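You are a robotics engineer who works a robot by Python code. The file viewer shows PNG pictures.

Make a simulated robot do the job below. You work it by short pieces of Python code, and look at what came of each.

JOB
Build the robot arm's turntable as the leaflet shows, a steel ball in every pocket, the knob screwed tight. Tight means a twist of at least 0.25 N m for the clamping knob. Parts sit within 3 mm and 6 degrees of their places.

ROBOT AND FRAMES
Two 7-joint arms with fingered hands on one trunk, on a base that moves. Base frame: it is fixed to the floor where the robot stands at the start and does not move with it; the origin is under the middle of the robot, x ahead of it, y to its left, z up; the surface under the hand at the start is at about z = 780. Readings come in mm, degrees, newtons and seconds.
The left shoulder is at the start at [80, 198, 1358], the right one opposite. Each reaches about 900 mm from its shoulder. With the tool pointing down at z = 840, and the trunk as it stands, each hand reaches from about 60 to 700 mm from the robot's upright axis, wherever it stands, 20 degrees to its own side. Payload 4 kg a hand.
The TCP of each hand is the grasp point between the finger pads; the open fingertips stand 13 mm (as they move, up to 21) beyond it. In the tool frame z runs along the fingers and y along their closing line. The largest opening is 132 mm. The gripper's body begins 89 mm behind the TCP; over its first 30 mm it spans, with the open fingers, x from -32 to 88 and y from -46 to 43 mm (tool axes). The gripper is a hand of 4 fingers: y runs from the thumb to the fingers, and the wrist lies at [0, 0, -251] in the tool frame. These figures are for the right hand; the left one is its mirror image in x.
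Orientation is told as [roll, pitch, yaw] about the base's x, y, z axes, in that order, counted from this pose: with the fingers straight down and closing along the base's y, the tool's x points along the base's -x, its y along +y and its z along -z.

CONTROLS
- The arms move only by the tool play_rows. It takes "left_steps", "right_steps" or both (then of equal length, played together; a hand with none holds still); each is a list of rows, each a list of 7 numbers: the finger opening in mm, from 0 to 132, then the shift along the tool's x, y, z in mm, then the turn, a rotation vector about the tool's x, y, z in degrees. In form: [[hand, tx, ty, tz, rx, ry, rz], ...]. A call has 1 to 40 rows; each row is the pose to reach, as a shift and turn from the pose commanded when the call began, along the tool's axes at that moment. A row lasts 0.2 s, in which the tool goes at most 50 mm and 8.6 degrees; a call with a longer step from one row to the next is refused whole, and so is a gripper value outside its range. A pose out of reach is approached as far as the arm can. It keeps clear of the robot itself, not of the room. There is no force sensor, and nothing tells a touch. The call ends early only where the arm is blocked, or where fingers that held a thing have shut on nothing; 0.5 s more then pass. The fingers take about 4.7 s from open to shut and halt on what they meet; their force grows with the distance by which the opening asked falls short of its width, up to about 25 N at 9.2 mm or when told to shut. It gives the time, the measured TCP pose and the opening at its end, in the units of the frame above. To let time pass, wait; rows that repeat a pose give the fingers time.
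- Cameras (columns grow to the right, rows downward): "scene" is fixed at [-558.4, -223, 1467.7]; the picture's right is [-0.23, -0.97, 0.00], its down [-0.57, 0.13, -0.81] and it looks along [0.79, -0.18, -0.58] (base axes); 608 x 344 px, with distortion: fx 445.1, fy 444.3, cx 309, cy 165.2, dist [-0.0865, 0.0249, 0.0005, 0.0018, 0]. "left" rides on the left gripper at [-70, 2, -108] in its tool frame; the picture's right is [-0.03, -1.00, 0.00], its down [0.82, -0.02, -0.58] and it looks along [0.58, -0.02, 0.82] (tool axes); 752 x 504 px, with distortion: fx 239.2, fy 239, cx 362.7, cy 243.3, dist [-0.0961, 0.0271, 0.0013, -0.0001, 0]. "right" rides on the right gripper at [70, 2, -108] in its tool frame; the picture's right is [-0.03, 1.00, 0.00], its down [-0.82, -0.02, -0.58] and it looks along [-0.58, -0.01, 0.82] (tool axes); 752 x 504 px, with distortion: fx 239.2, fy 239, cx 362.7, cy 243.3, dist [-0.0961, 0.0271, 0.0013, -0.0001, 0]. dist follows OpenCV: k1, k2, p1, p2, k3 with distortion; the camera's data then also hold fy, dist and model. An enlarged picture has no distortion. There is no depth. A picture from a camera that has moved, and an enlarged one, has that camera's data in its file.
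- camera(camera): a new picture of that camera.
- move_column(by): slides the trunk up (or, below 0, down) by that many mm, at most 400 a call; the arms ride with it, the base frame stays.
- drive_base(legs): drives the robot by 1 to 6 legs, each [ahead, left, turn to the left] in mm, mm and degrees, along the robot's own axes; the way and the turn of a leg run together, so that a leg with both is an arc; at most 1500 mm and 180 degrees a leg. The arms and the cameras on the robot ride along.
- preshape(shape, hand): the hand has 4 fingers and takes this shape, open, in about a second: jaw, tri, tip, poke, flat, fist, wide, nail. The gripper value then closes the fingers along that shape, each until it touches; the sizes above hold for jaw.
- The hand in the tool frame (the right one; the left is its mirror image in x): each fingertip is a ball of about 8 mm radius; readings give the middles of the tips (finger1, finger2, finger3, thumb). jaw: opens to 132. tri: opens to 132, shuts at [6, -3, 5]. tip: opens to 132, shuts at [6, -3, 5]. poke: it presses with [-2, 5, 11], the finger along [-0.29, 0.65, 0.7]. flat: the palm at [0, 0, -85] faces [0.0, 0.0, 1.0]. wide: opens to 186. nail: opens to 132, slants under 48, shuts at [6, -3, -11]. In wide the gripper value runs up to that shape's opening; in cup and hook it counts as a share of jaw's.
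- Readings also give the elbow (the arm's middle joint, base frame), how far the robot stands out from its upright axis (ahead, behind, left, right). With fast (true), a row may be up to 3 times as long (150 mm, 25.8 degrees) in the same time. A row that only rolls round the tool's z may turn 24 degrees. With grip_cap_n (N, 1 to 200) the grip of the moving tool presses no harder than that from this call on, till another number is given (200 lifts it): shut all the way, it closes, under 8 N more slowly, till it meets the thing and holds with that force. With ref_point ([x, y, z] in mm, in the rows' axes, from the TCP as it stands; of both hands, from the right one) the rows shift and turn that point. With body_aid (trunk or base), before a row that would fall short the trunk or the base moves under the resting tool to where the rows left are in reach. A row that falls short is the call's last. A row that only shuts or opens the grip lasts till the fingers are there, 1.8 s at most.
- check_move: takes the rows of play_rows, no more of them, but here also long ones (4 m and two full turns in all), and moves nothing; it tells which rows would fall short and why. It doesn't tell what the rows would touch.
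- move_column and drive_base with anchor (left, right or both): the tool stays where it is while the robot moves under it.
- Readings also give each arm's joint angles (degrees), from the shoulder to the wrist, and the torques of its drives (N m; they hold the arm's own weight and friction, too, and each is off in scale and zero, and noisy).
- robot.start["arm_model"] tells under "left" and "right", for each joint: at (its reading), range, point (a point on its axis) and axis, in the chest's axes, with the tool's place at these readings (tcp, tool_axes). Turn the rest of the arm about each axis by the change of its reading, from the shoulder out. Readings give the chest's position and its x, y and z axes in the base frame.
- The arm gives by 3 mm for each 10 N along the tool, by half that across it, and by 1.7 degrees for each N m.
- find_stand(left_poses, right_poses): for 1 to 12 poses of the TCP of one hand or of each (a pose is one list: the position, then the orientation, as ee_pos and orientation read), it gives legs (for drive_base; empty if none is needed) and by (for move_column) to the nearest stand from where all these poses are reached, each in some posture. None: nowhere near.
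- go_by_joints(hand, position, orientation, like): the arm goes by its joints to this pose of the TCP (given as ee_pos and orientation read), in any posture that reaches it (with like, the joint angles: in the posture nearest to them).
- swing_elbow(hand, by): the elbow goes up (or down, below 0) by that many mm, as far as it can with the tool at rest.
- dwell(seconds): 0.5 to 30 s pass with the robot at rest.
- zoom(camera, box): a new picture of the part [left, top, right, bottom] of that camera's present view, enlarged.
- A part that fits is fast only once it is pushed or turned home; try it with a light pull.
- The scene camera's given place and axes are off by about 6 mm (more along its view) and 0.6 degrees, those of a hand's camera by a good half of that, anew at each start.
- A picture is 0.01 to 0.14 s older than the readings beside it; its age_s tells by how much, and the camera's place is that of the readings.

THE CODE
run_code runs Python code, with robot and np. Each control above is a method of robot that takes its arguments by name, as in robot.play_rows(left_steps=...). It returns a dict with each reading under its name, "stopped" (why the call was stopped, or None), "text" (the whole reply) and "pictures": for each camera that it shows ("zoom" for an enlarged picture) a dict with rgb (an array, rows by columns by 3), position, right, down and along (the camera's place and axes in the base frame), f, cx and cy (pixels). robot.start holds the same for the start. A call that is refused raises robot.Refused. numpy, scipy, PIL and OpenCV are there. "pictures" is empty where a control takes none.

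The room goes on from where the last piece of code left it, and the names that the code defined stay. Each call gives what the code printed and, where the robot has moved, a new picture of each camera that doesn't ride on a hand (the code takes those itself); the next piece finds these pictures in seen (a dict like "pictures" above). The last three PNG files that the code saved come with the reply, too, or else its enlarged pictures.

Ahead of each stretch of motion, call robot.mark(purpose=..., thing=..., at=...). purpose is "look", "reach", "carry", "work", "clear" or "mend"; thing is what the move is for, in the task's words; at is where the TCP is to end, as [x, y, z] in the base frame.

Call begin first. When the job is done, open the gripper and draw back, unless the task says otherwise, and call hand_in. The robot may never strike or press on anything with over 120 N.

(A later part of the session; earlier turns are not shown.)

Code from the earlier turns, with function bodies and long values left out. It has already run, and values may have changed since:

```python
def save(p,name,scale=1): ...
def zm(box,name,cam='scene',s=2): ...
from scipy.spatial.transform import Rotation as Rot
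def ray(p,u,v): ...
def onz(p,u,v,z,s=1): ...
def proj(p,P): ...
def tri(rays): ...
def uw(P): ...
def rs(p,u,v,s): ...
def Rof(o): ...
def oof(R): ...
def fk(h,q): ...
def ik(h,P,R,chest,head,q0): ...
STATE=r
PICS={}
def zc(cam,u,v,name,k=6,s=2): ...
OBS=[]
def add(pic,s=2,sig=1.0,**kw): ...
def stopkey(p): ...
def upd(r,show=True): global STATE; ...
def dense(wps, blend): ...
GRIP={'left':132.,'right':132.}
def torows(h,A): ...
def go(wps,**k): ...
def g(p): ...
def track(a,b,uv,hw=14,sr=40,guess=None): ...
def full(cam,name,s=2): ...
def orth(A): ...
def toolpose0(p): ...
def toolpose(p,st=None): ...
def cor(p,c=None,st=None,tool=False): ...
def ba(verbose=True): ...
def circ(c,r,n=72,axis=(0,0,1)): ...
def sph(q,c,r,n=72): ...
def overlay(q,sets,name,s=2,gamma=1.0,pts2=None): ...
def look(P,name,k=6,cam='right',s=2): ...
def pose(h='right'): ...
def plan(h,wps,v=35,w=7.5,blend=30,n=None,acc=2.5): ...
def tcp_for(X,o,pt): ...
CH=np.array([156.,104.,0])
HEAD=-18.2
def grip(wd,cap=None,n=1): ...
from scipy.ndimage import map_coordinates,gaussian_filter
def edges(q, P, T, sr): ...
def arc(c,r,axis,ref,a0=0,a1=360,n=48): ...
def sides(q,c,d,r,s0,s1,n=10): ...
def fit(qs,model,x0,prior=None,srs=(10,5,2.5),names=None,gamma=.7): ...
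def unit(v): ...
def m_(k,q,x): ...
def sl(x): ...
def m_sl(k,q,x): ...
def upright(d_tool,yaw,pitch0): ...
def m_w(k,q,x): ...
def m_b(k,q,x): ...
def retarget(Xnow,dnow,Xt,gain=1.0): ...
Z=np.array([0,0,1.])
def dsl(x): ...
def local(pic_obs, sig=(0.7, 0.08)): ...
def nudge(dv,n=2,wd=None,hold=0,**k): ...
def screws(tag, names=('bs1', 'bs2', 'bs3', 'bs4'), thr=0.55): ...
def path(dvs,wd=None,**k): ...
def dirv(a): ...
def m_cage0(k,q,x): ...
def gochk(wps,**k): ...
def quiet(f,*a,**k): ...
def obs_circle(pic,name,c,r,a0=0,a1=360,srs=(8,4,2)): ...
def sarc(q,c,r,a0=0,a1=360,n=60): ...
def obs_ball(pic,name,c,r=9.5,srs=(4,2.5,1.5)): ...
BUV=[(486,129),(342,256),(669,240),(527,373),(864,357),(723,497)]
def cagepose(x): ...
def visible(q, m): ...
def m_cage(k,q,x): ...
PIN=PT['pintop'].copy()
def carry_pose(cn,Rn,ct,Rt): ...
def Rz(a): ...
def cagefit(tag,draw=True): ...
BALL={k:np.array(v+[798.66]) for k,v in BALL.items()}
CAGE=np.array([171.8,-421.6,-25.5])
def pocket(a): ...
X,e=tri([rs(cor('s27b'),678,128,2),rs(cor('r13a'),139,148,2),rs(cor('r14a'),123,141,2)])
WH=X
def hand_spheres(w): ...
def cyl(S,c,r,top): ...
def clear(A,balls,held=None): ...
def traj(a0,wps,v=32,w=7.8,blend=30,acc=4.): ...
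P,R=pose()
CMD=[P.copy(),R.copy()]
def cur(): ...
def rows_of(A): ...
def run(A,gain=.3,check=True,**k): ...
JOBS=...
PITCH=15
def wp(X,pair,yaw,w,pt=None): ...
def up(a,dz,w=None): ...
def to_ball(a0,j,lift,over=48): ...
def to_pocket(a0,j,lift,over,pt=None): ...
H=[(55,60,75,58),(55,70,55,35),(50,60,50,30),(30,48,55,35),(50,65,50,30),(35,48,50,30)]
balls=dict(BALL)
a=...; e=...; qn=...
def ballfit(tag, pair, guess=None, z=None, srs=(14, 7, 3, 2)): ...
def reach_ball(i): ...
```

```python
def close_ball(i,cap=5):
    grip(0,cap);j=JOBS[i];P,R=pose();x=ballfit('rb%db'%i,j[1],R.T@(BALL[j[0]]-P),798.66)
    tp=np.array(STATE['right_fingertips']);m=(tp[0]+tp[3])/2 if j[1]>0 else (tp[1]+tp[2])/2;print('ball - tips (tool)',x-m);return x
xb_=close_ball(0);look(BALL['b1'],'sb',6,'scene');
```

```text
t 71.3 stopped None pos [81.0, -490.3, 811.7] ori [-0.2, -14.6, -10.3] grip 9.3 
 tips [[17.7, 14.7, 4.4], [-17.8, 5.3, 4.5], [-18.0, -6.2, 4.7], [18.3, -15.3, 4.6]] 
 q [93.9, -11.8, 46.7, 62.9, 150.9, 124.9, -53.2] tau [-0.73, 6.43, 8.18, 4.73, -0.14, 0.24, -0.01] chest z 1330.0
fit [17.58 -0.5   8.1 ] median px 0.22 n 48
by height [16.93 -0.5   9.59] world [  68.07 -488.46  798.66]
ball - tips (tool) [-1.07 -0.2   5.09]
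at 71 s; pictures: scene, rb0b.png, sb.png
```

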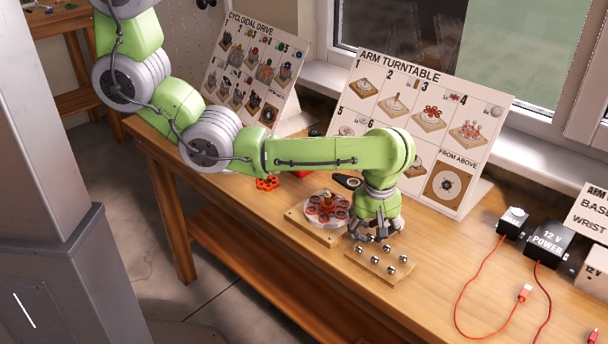

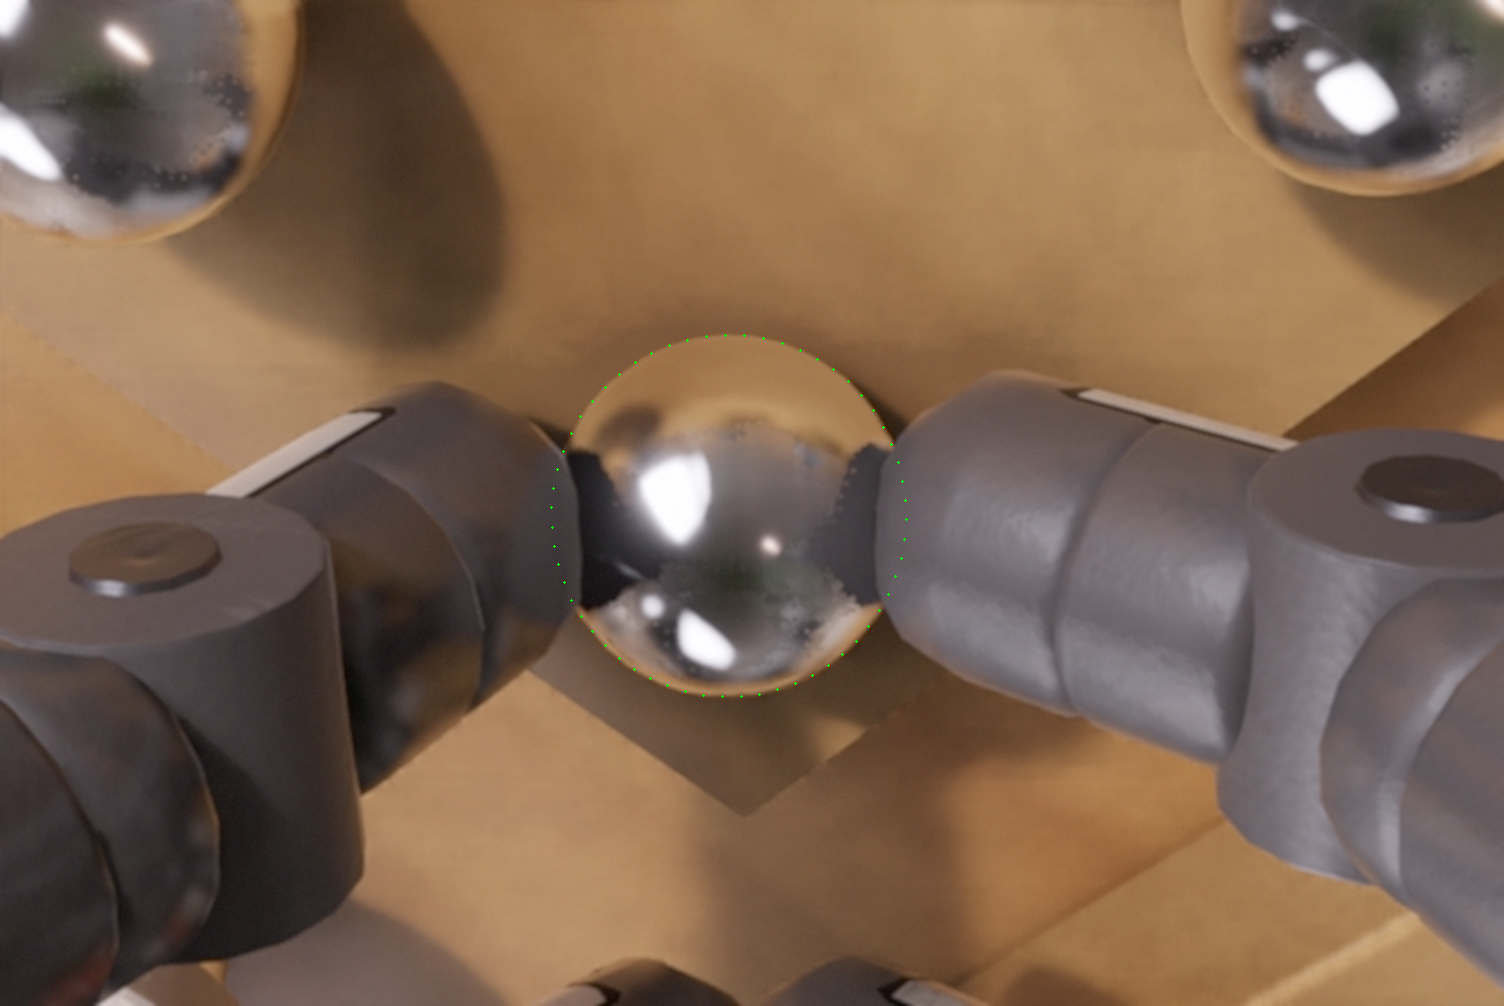

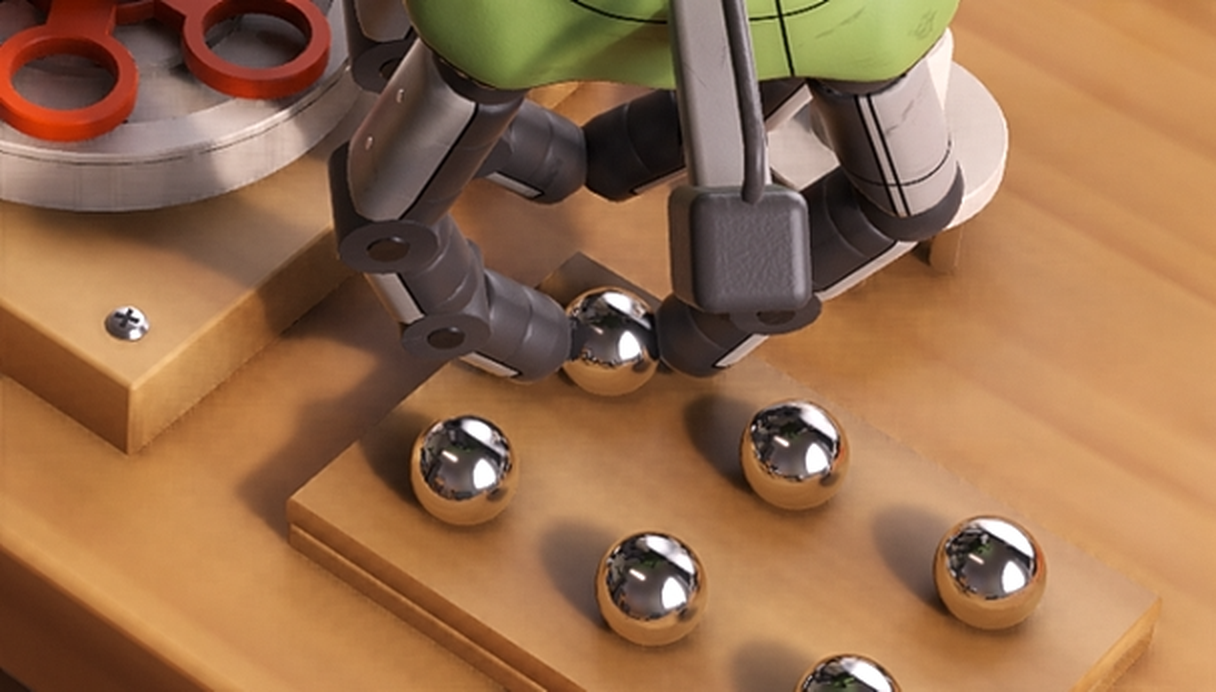

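```python
robot.mark(purpose='carry',thing='steel ball',at=wp(pocket(JOBS[0][3])+[0,0,4],1,JOBS[0][4],0)[:3])
a=cur();run([up(a,2),up(a,5),up(a,9)])
xh=ballfit('rb0c',1,xb_);look(BALL['b1'],'sb',6,'scene');P,R=pose();print(P+R@xh)
```

```text
t 72.3 stopped None pos [83.4, -490.0, 818.1] ori [-0.1, -14.8, -10.5] grip 9.3 
 tips [[17.7, 14.7, 4.4], [-18.1, 6.7, 4.8], [-18.0, -6.2, 4.7], [18.3, -15.3, 4.6]] 
 q [93.7, -12.2, 47.9, 63.2, 149.9, 126.9, -53.8] tau [-0.42, 9.72, 9.99, 6.17, 0.03, 0.0, -0.01] chest z 1329.9
3 rows; err [ 0.92  0.59 -0.74] [0.03 0.01 0.16]
fit [17.41 -0.3   9.23] median px 0.25 n 50
[  68.9  -487.49  805.21]
at 72 s; pictures: scene, rb0c.png, sb.png
```

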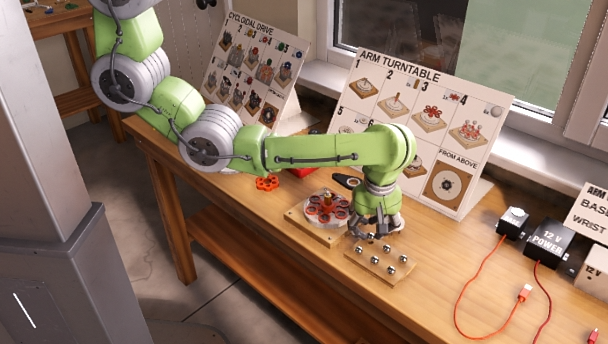

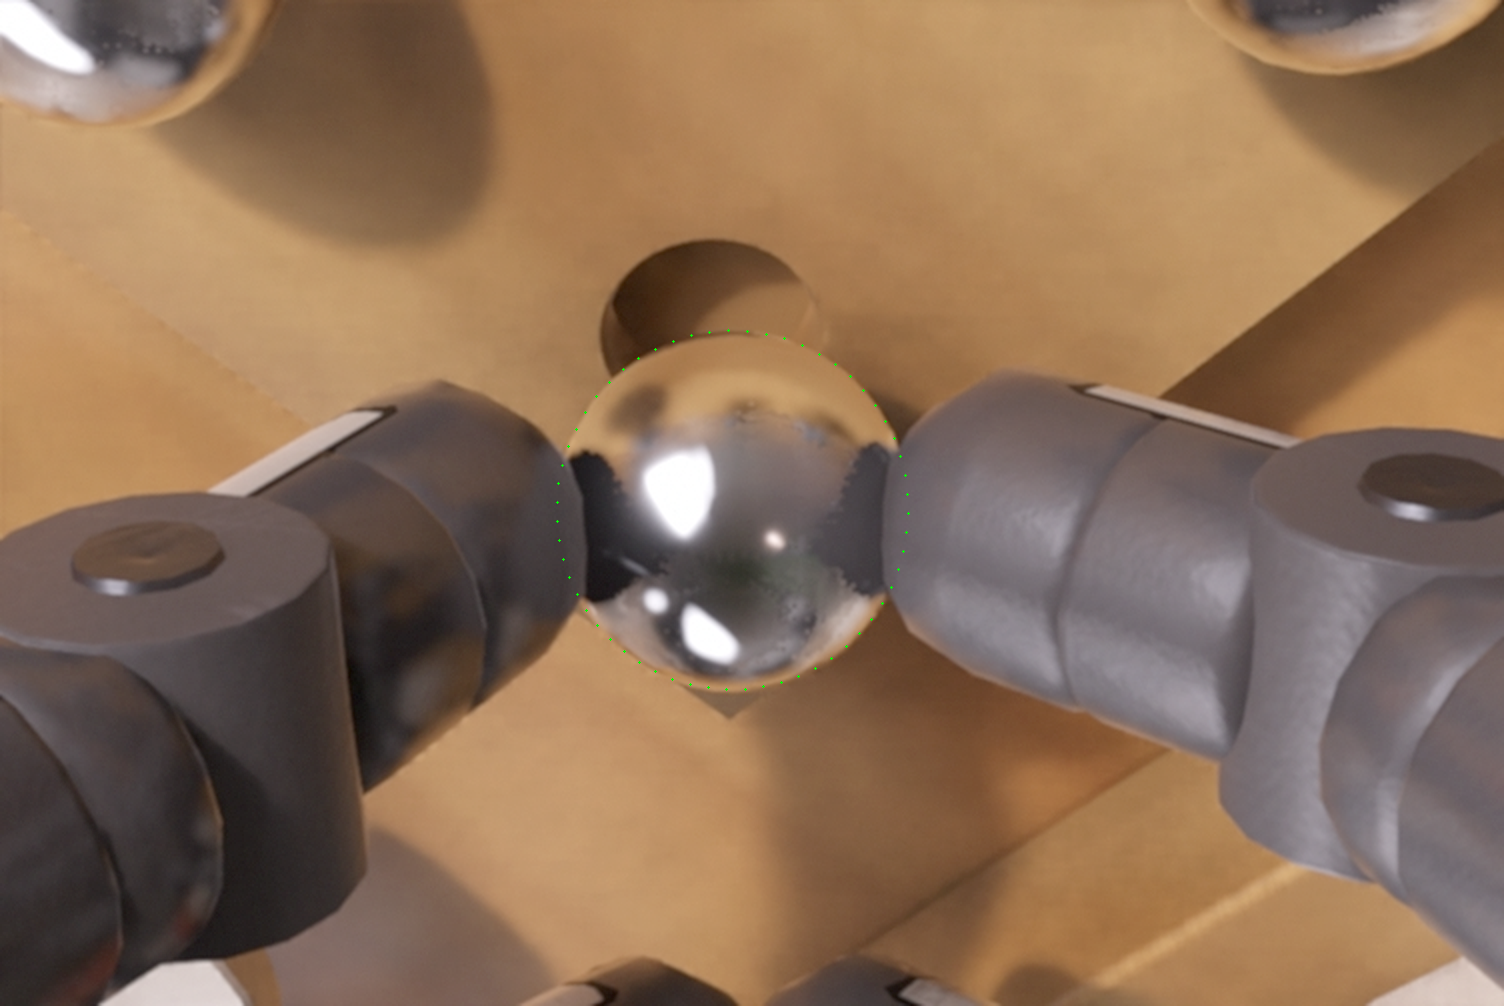

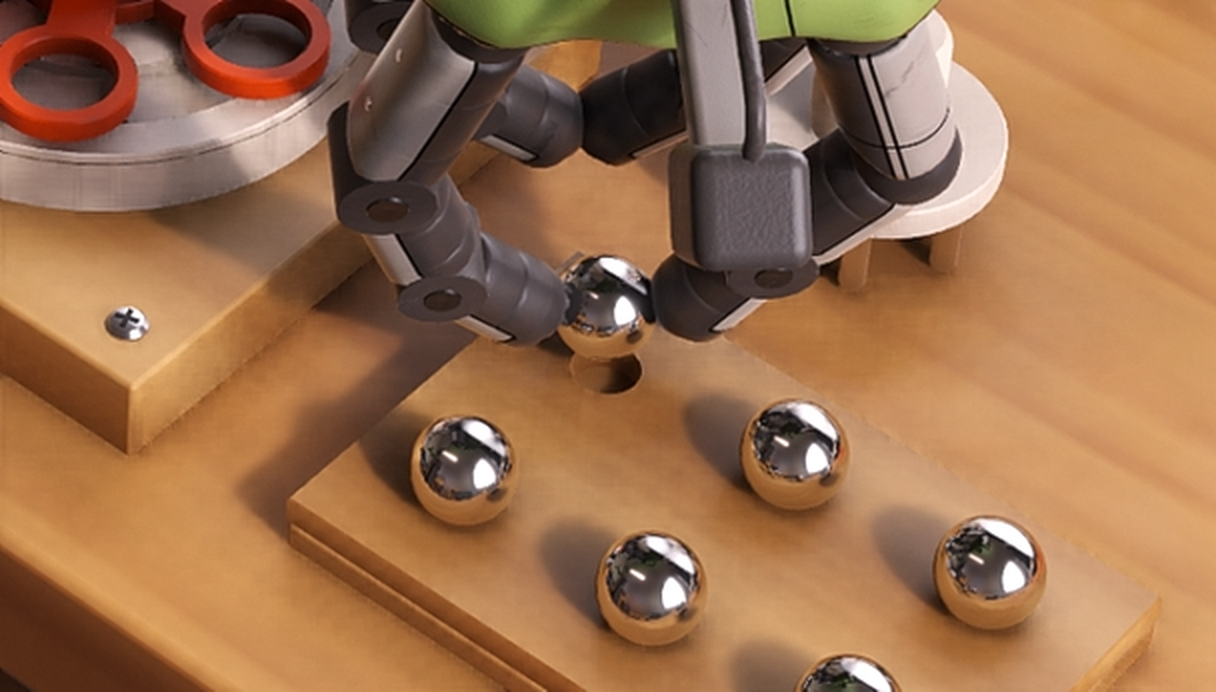

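```python
upd(robot.dwell(seconds=1.5))
xh=ballfit('rb0d',1,xh);PICS['sb0']=PICS['sb'];look(BALL['b1'],'sb',6,'scene');P,R=pose();print(P+R@xh)
for n in('sb0','sb'):
    q=cor(n);c=P+R@xh;fit([q],lambda k,q,x:[sarc(q,[c[0],x[0],x[1]],9.45)],c[1:],srs=(4,2))
```

```text
t 73.8 stopped None pos [83.4, -490.1, 817.9] ori [-0.1, -14.9, -10.5] grip 9.3 
 tips [[17.7, 14.7, 4.4], [-18.1, 6.7, 4.8], [-18.0, -6.2, 4.7], [18.3, -15.3, 4.6]] 
 q [93.7, -12.2, 47.9, 63.1, 149.9, 126.9, -53.8] tau [-0.3, 9.59, 10.25, 6.27, 0.04, 0.05, -0.07] chest z 1330.0
fit [17.37 -0.34  9.22] median px 0.24 n 50
[  68.96 -487.66  805.03]
fit [-487.24  804.98] median px 0.73 n 58
fit [-487.43  804.92] median px 0.66 n 58
at 74 s; pictures: scene, rb0d.png, sb.png
```

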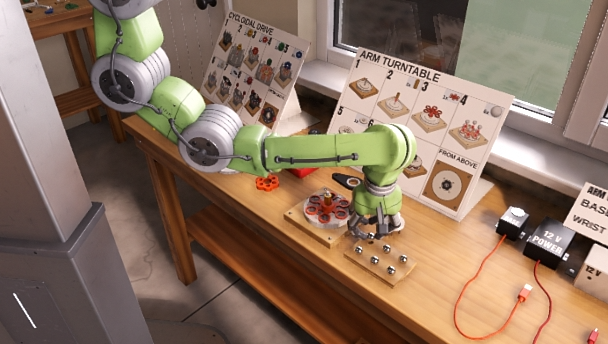

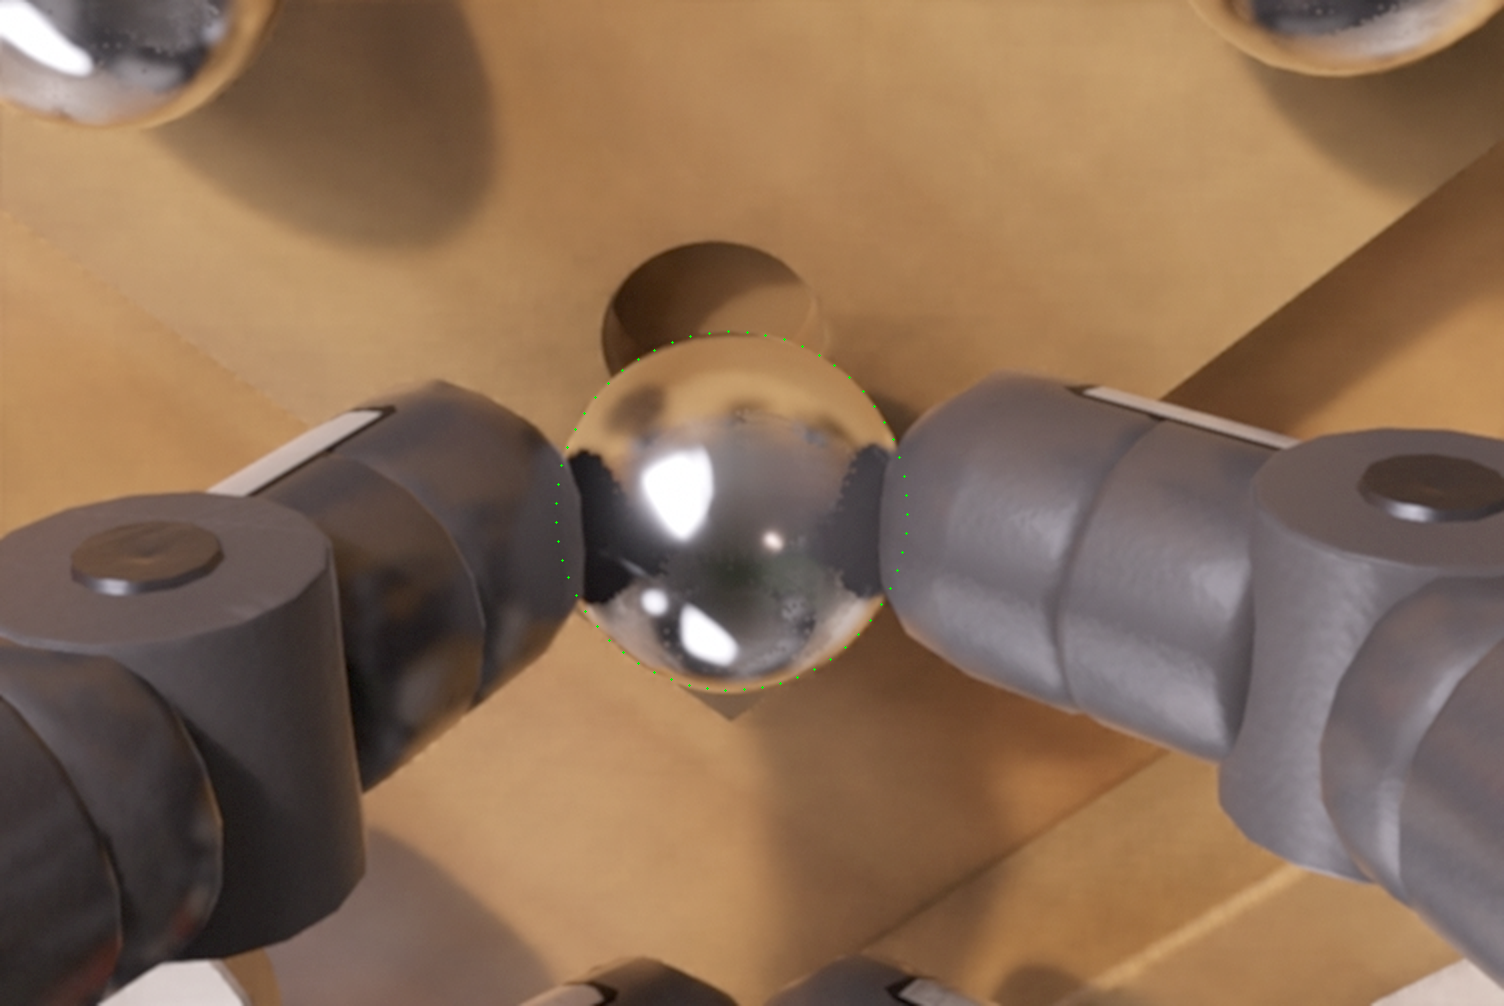

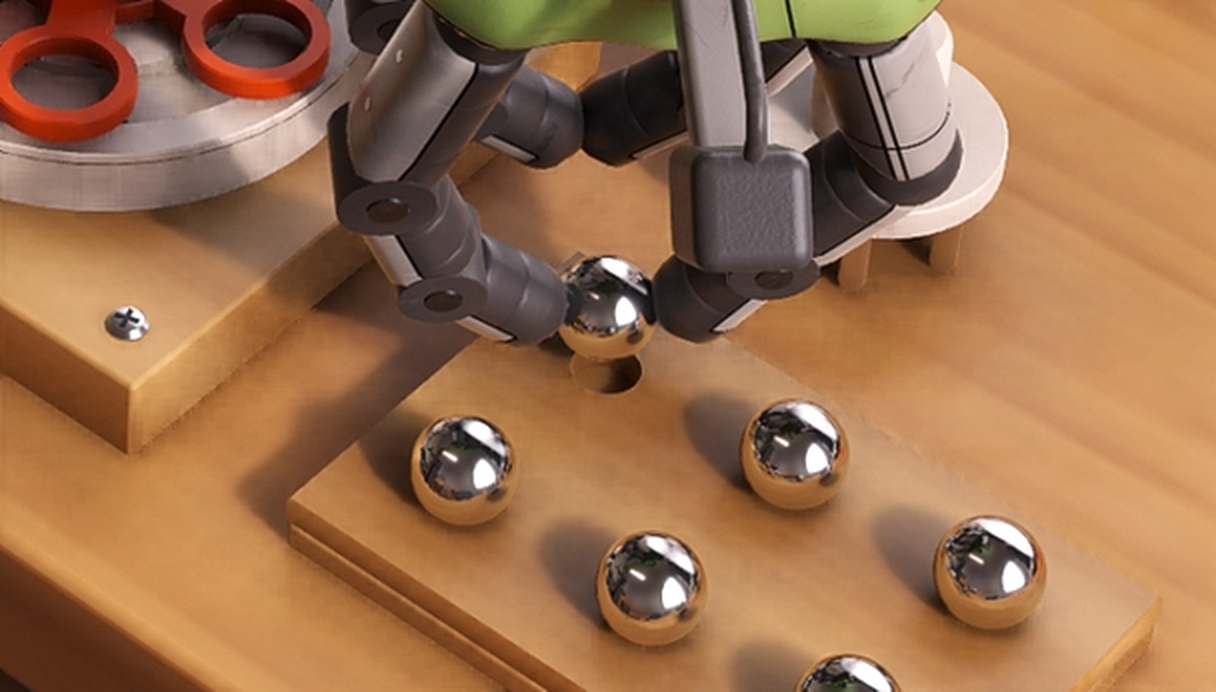

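```python
def cage_scene(name=None):
    look(PIN-[0,0,35],'sc',6,'scene',s=2);q=cor('sc')
    def m_(k,q,x):
        c=np.array([x[0],x[1],816.6]);v=q['position']-c;out=[]
        for i in range(6):
            e=dirv(x[2]+60*i);out+=[arc(c+38.05*e,10.15,Z,v,-70,70,12),arc(c+38.05*e,13.66,Z,v,100,260,14),arc(c+38.05*e-[0,0,4.4],13.66,Z,v,-70,70,12)]
        return out
    x=fit([q],m_,CAGE,prior=[.5,.5,5],srs=(6,3,2),names=[name] if name else None);CAGE[:]=x
def carry_ball(i,xh,lift0=0):
    j=JOBS[i];g_=wp(pocket(j[3])+[0,0,4],j[1],j[4],0,xh);a=cur();lift=H[i][2]-lift0;over=H[i][3]
    A=traj(a,[up(a,lift),up(g_,over),g_],blend=[lift*.6,over*.6],v=26,acc=4.5)
    balls={k:BALL[k] for k,*_ in JOBS[i+1:]};balls.update({'p%d'%n:pocket(JOBS[n][3]) for n in range(i)});cl=clear(A,balls,xh);print(cl);assert min(list(cl.values())+[9])>2
    robot.mark(purpose='carry',thing='steel ball',at=A[-1][:3].tolist());run(A)
    quiet(screws,'rp%d'%i);x=ballfit('rb%de'%i,j[1],xh);P,R=pose();off=P+R@x-pocket(j[3]);print('ball - pocket',off);return off
cage_scene('sc.png')
off=carry_ball(0,xh,8);look(PIN-[0,0,30],'sb',6,'scene');
```

```text
fit [ 172.31 -421.74  -25.43] median px 0.04 n 212
{'pin': 12.4, 'hub': 12.4, 'white': 11.3}
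t 76.9 stopped None pos [216.9, -392.7, 837.4] ori [0.2, -14.9, 25.1] grip 9.1 
 tips [[17.7, 14.7, 4.4], [-18.1, 6.7, 4.8], [-18.0, -6.2, 4.7], [18.1, -15.8, 5.7]] 
 q [73.5, -37.0, 63.3, 73.9, 143.0, 135.7, -74.5] tau [0.02, 4.88, 9.12, 6.41, 0.04, -0.01, 0.0] chest z 1330.1
14 rows; err [1.   0.86 1.38] [0.11 0.16 0.14]
fit [17.51 -0.27  8.88] median px 0.32 n 49
ball - pocket [0.61 0.06 5.05]
at 77 s; pictures: scene, sc.png, rb0e.png, sb.png
```

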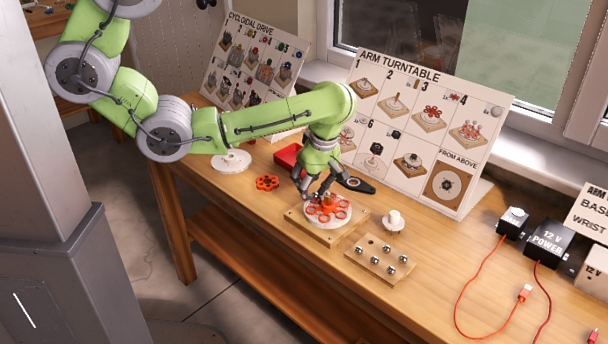

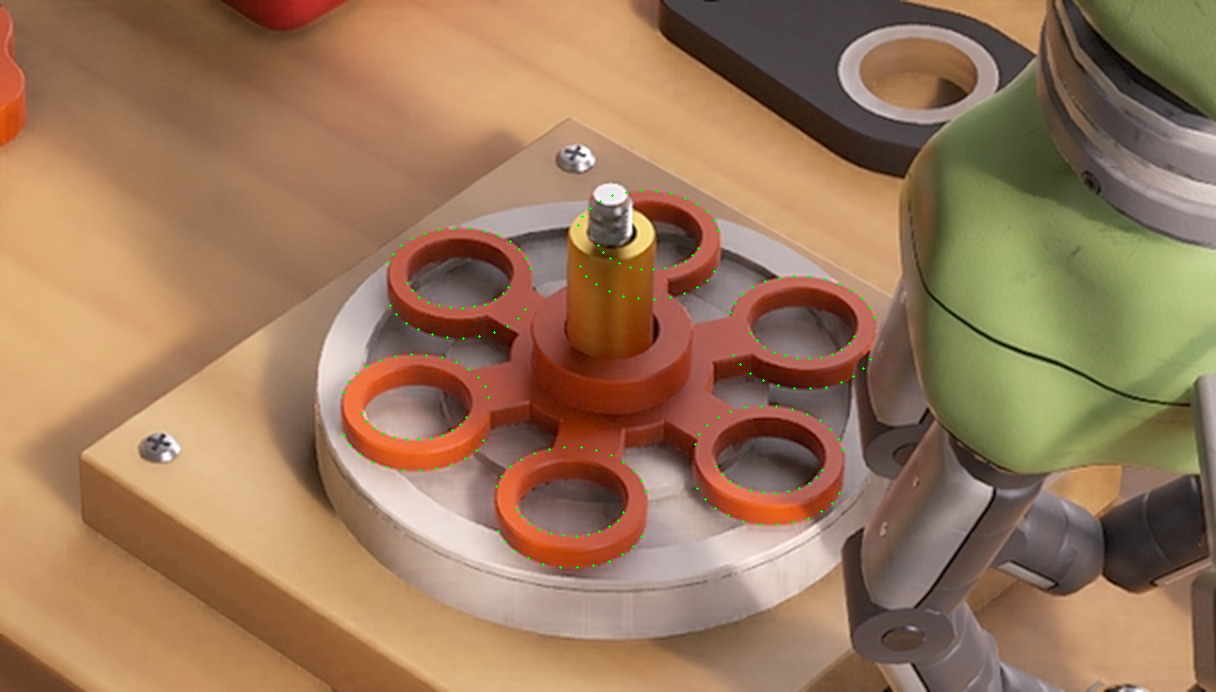

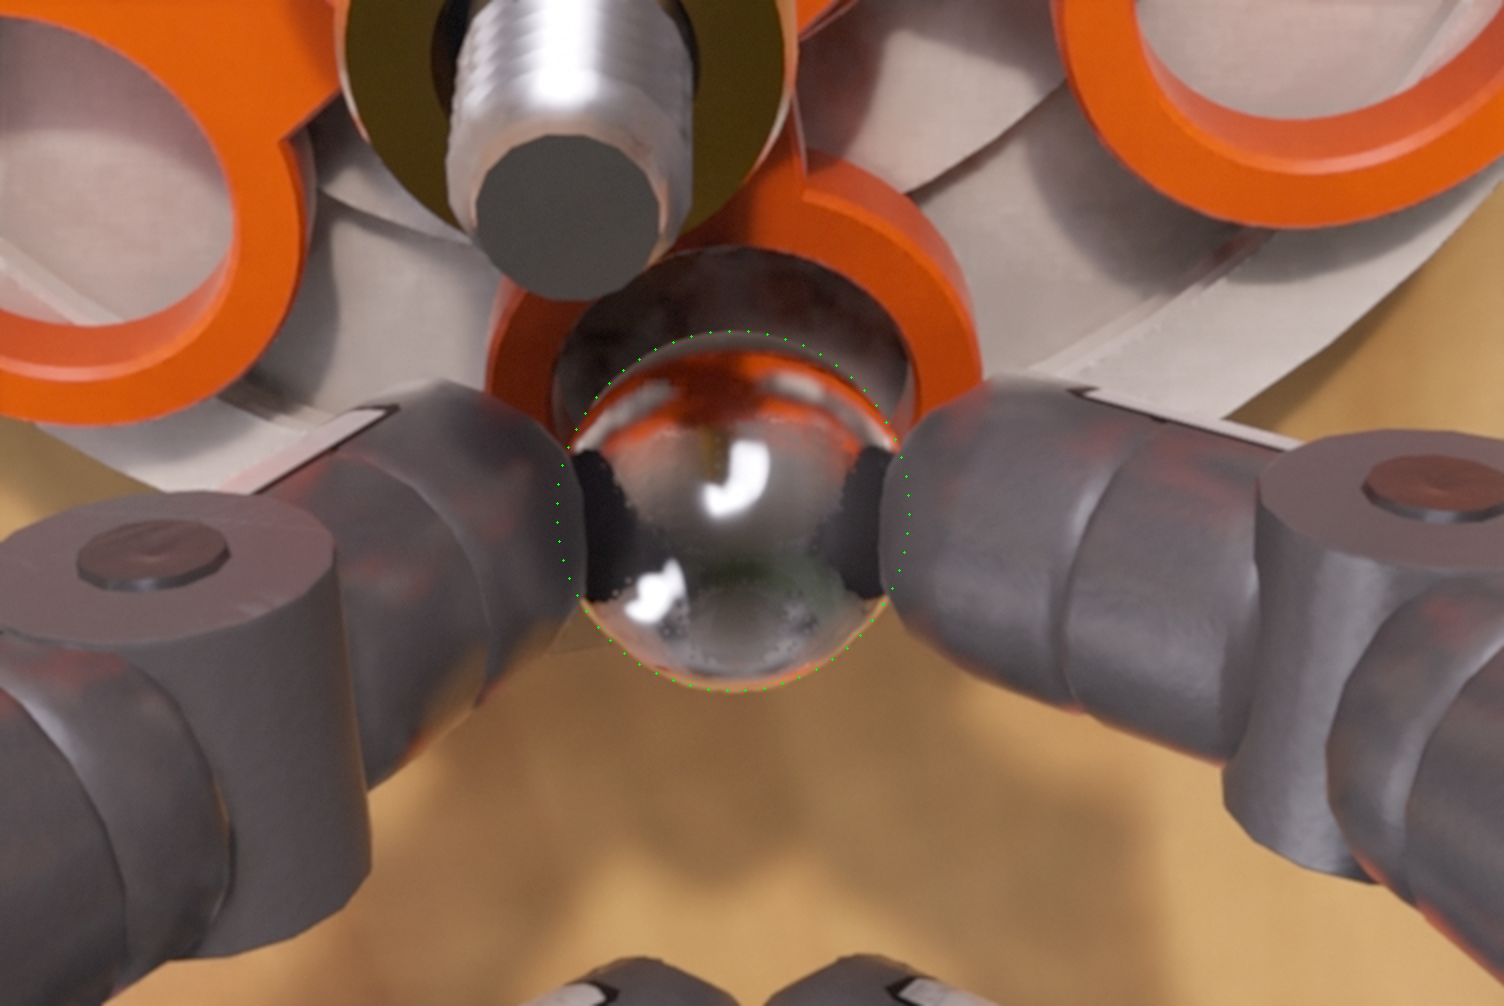

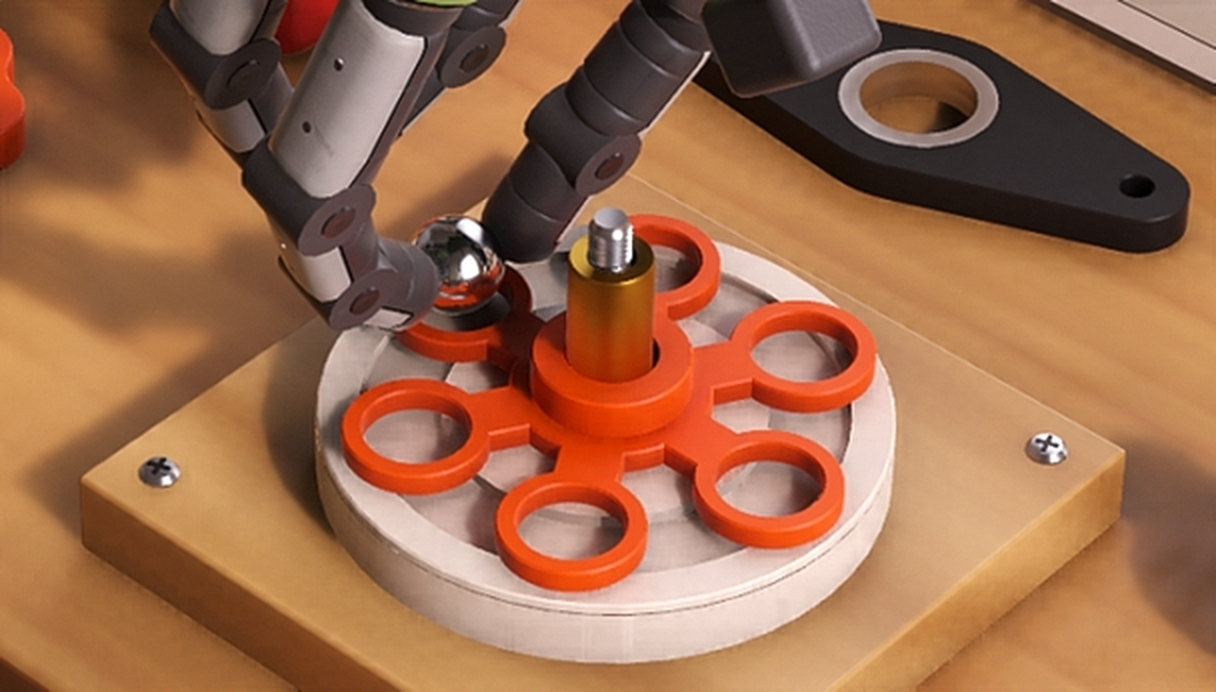

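```python
def release_ball(i,off):
    a=cur();robot.mark(purpose='clear',thing='steel ball',at=a[:3].tolist())
    dz=float(np.clip(3.2-off[2],-1.5,0))
    if dz<-.6: run([up(a,dz),up(a,dz,27)],check=False)
    else: grip(27)
    j=JOBS[i];P,R=pose();x=ballfit('rb%df'%i,j[1],R.T@(pocket(j[3])-P));print('ball - pocket',P+R@x-pocket(j[3]))
release_ball(0,off);look(PIN-[0,0,30],'sb',6,'scene');
```

```text
t 78.3 stopped None pos [217.0, -392.9, 834.6] ori [0.1, -14.8, 25.1] grip 26.2 
 tips [[18.7, 21.6, 4.7], [-18.1, 20.9, 4.6], [-17.9, -20.8, 4.8], [17.7, -21.5, 6.5]] 
 q [73.5, -36.8, 62.9, 73.9, 143.3, 135.2, -74.2] tau [-0.27, 4.99, 9.31, 5.83, 0.02, 0.09, -0.06] chest z 1330.1
2 rows; err [ 0.78 -0.   -0.33] [-0.06  0.13  0.06]
fit [18.66 -0.18 11.47] median px 0.18 n 60
ball - pocket [0.37 0.09 0.13]
at 78 s; pictures: scene, rb0f.png, sb.png
```

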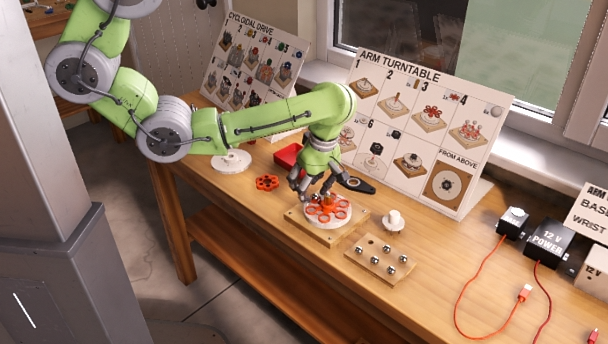

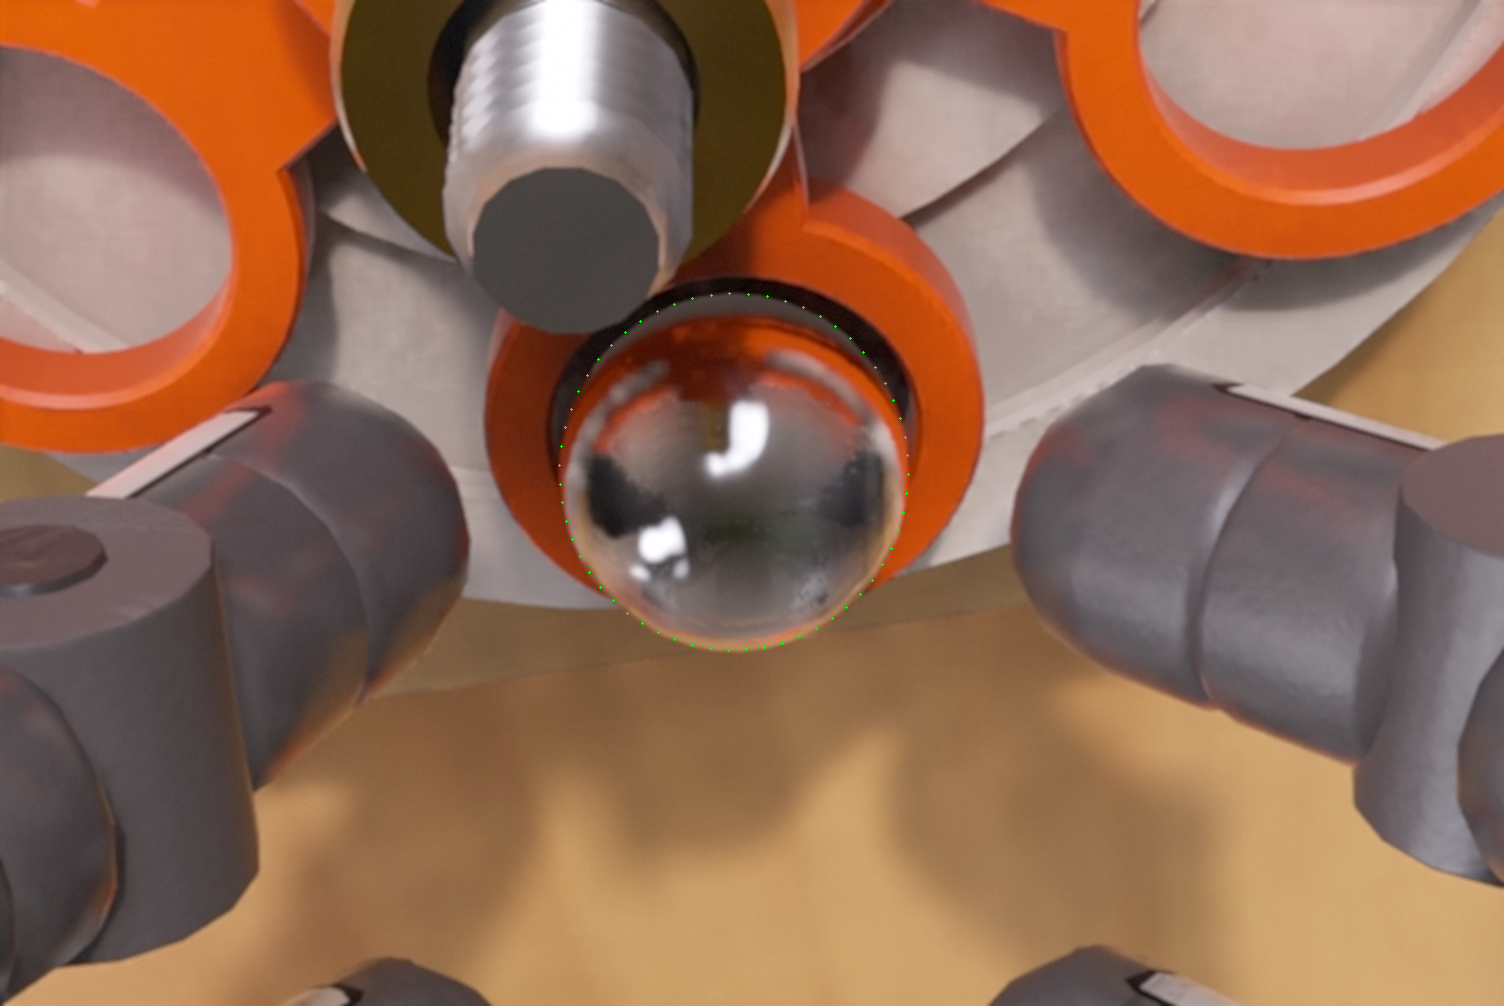

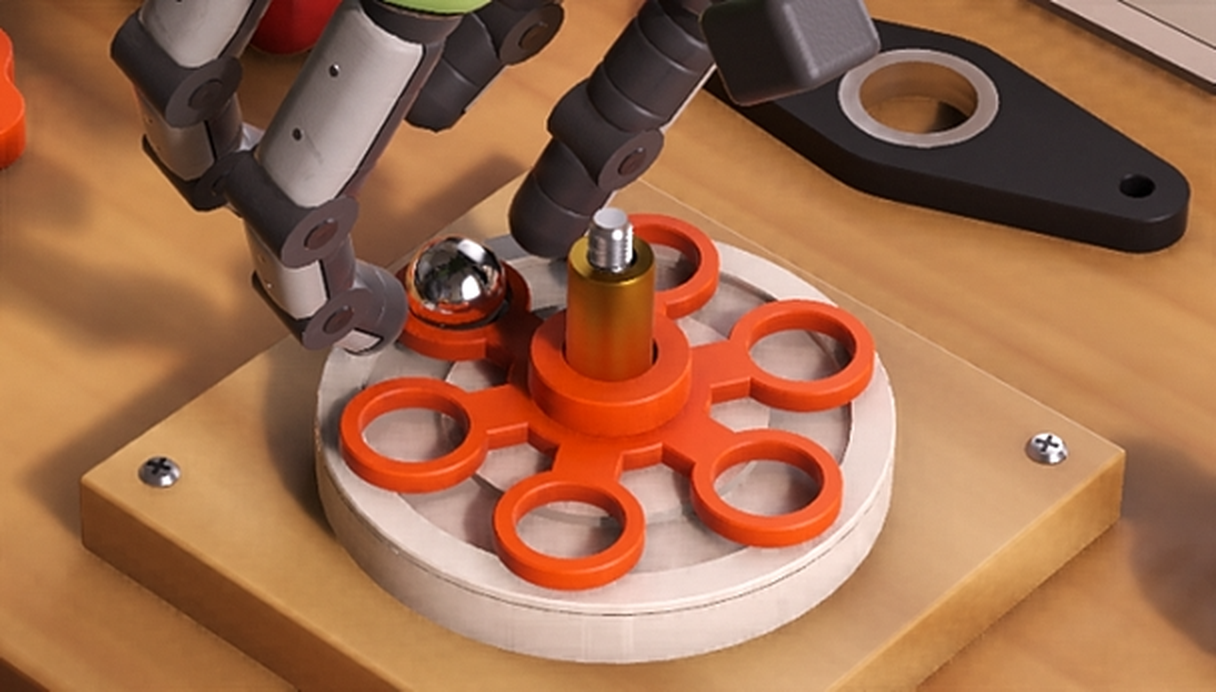

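```python
def wp(X,pair,yaw,w,pt=None,pitch=9):
    o=[0,-pitch*pair,yaw];return [*tcp_for(X,o,[18*pair,0,5] if pt is None else pt),*o,w]
def reach_ball(i):
    j=JOBS[i];a=cur();lift,over=H[i][:2];g_=wp(BALL[j[0]]+[0,0,1.8],j[1],j[2],30,pitch=6)
    A=traj(a,[up(a,lift),up(g_,over),g_],blend=[lift*.55,over*.55],acc=4.5)
    balls={k:BALL[k] for k,*_ in JOBS[i:]};balls.update({'p%d'%n:pocket(JOBS[n][3]) for n in range(i)});cl=clear(A,balls);print(cl);assert min(cl.values())>2
    robot.mark(purpose='reach',thing='steel ball',at=A[-1][:3].tolist());run(A,gain=.15)
    P,R=pose();x=ballfit('rb%da'%i,j[1],R.T@(BALL[j[0]]-P),798.66);off=R@(x-[18*j[1],0,5]);print('ball - pinch (world)',off,'across',off@dirv(j[2]),'along',off@dirv(j[2]+90));return off
def pick(i):
    off=reach_ball(i);j=JOBS[i]
    if abs(off@dirv(j[2]))<1.8 and abs(off@dirv(j[2]+90))<2.6 and off[2]>-4.4: return close_ball(i)
    print('NOT CLOSED')
xb_=pick(1)
```

```text
{'white': 11.7, 'b3': 5.6, 'b2': 6.1, 'b5': 10.6, 'b4': 12.0, 'p0': 6.3}
t 81.3 stopped None pos [49.5, -514.8, 809.0] ori [0.0, -6.3, -10.8] grip 27.9 
 tips [[18.7, 21.6, 4.7], [-18.4, 23.4, 6.3], [-18.7, -22.8, 6.2], [17.8, -22.9, 6.0]] 
 q [91.7, -5.3, 44.7, 57.7, 144.5, 121.5, -50.0] tau [0.21, 9.19, 8.71, 5.02, -0.23, -0.25, 0.02] chest z 1330.2
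14 rows; err [-0.64 -1.38  1.62] [-0.01 -0.25 -0.15]
fit [17.61  0.83  8.84] median px 0.25 n 60
by height [17.81  0.82  8.39] world [  33.91 -511.13  798.66]
ball - pinch (world) [ 0.71  0.71 -3.35] across 0.5642326940329222 along 0.8241886161694633
t 82.7 stopped None pos [49.1, -515.3, 808.5] ori [-0.2, -6.0, -10.9] grip 8.6 
 tips [[18.1, 16.8, 5.1], [-18.1, 6.9, 4.3], [-18.4, -5.8, 5.6], [18.2, -14.1, 5.2]] 
 q [91.6, -5.3, 44.7, 57.8, 144.5, 121.2, -49.9] tau [-0.25, 8.86, 8.48, 4.87, -0.01, 0.13, 0.0] chest z 1330.1
fit [17.55  1.68  8.24] median px 0.23 n 52
by height [17.3   1.69  8.82] world [  33.67 -511.05  798.66]
ball - tips (tool) [-0.85  0.34  3.67]
at 83 s; pictures: scene, rb1a.png, rb1b.png
```

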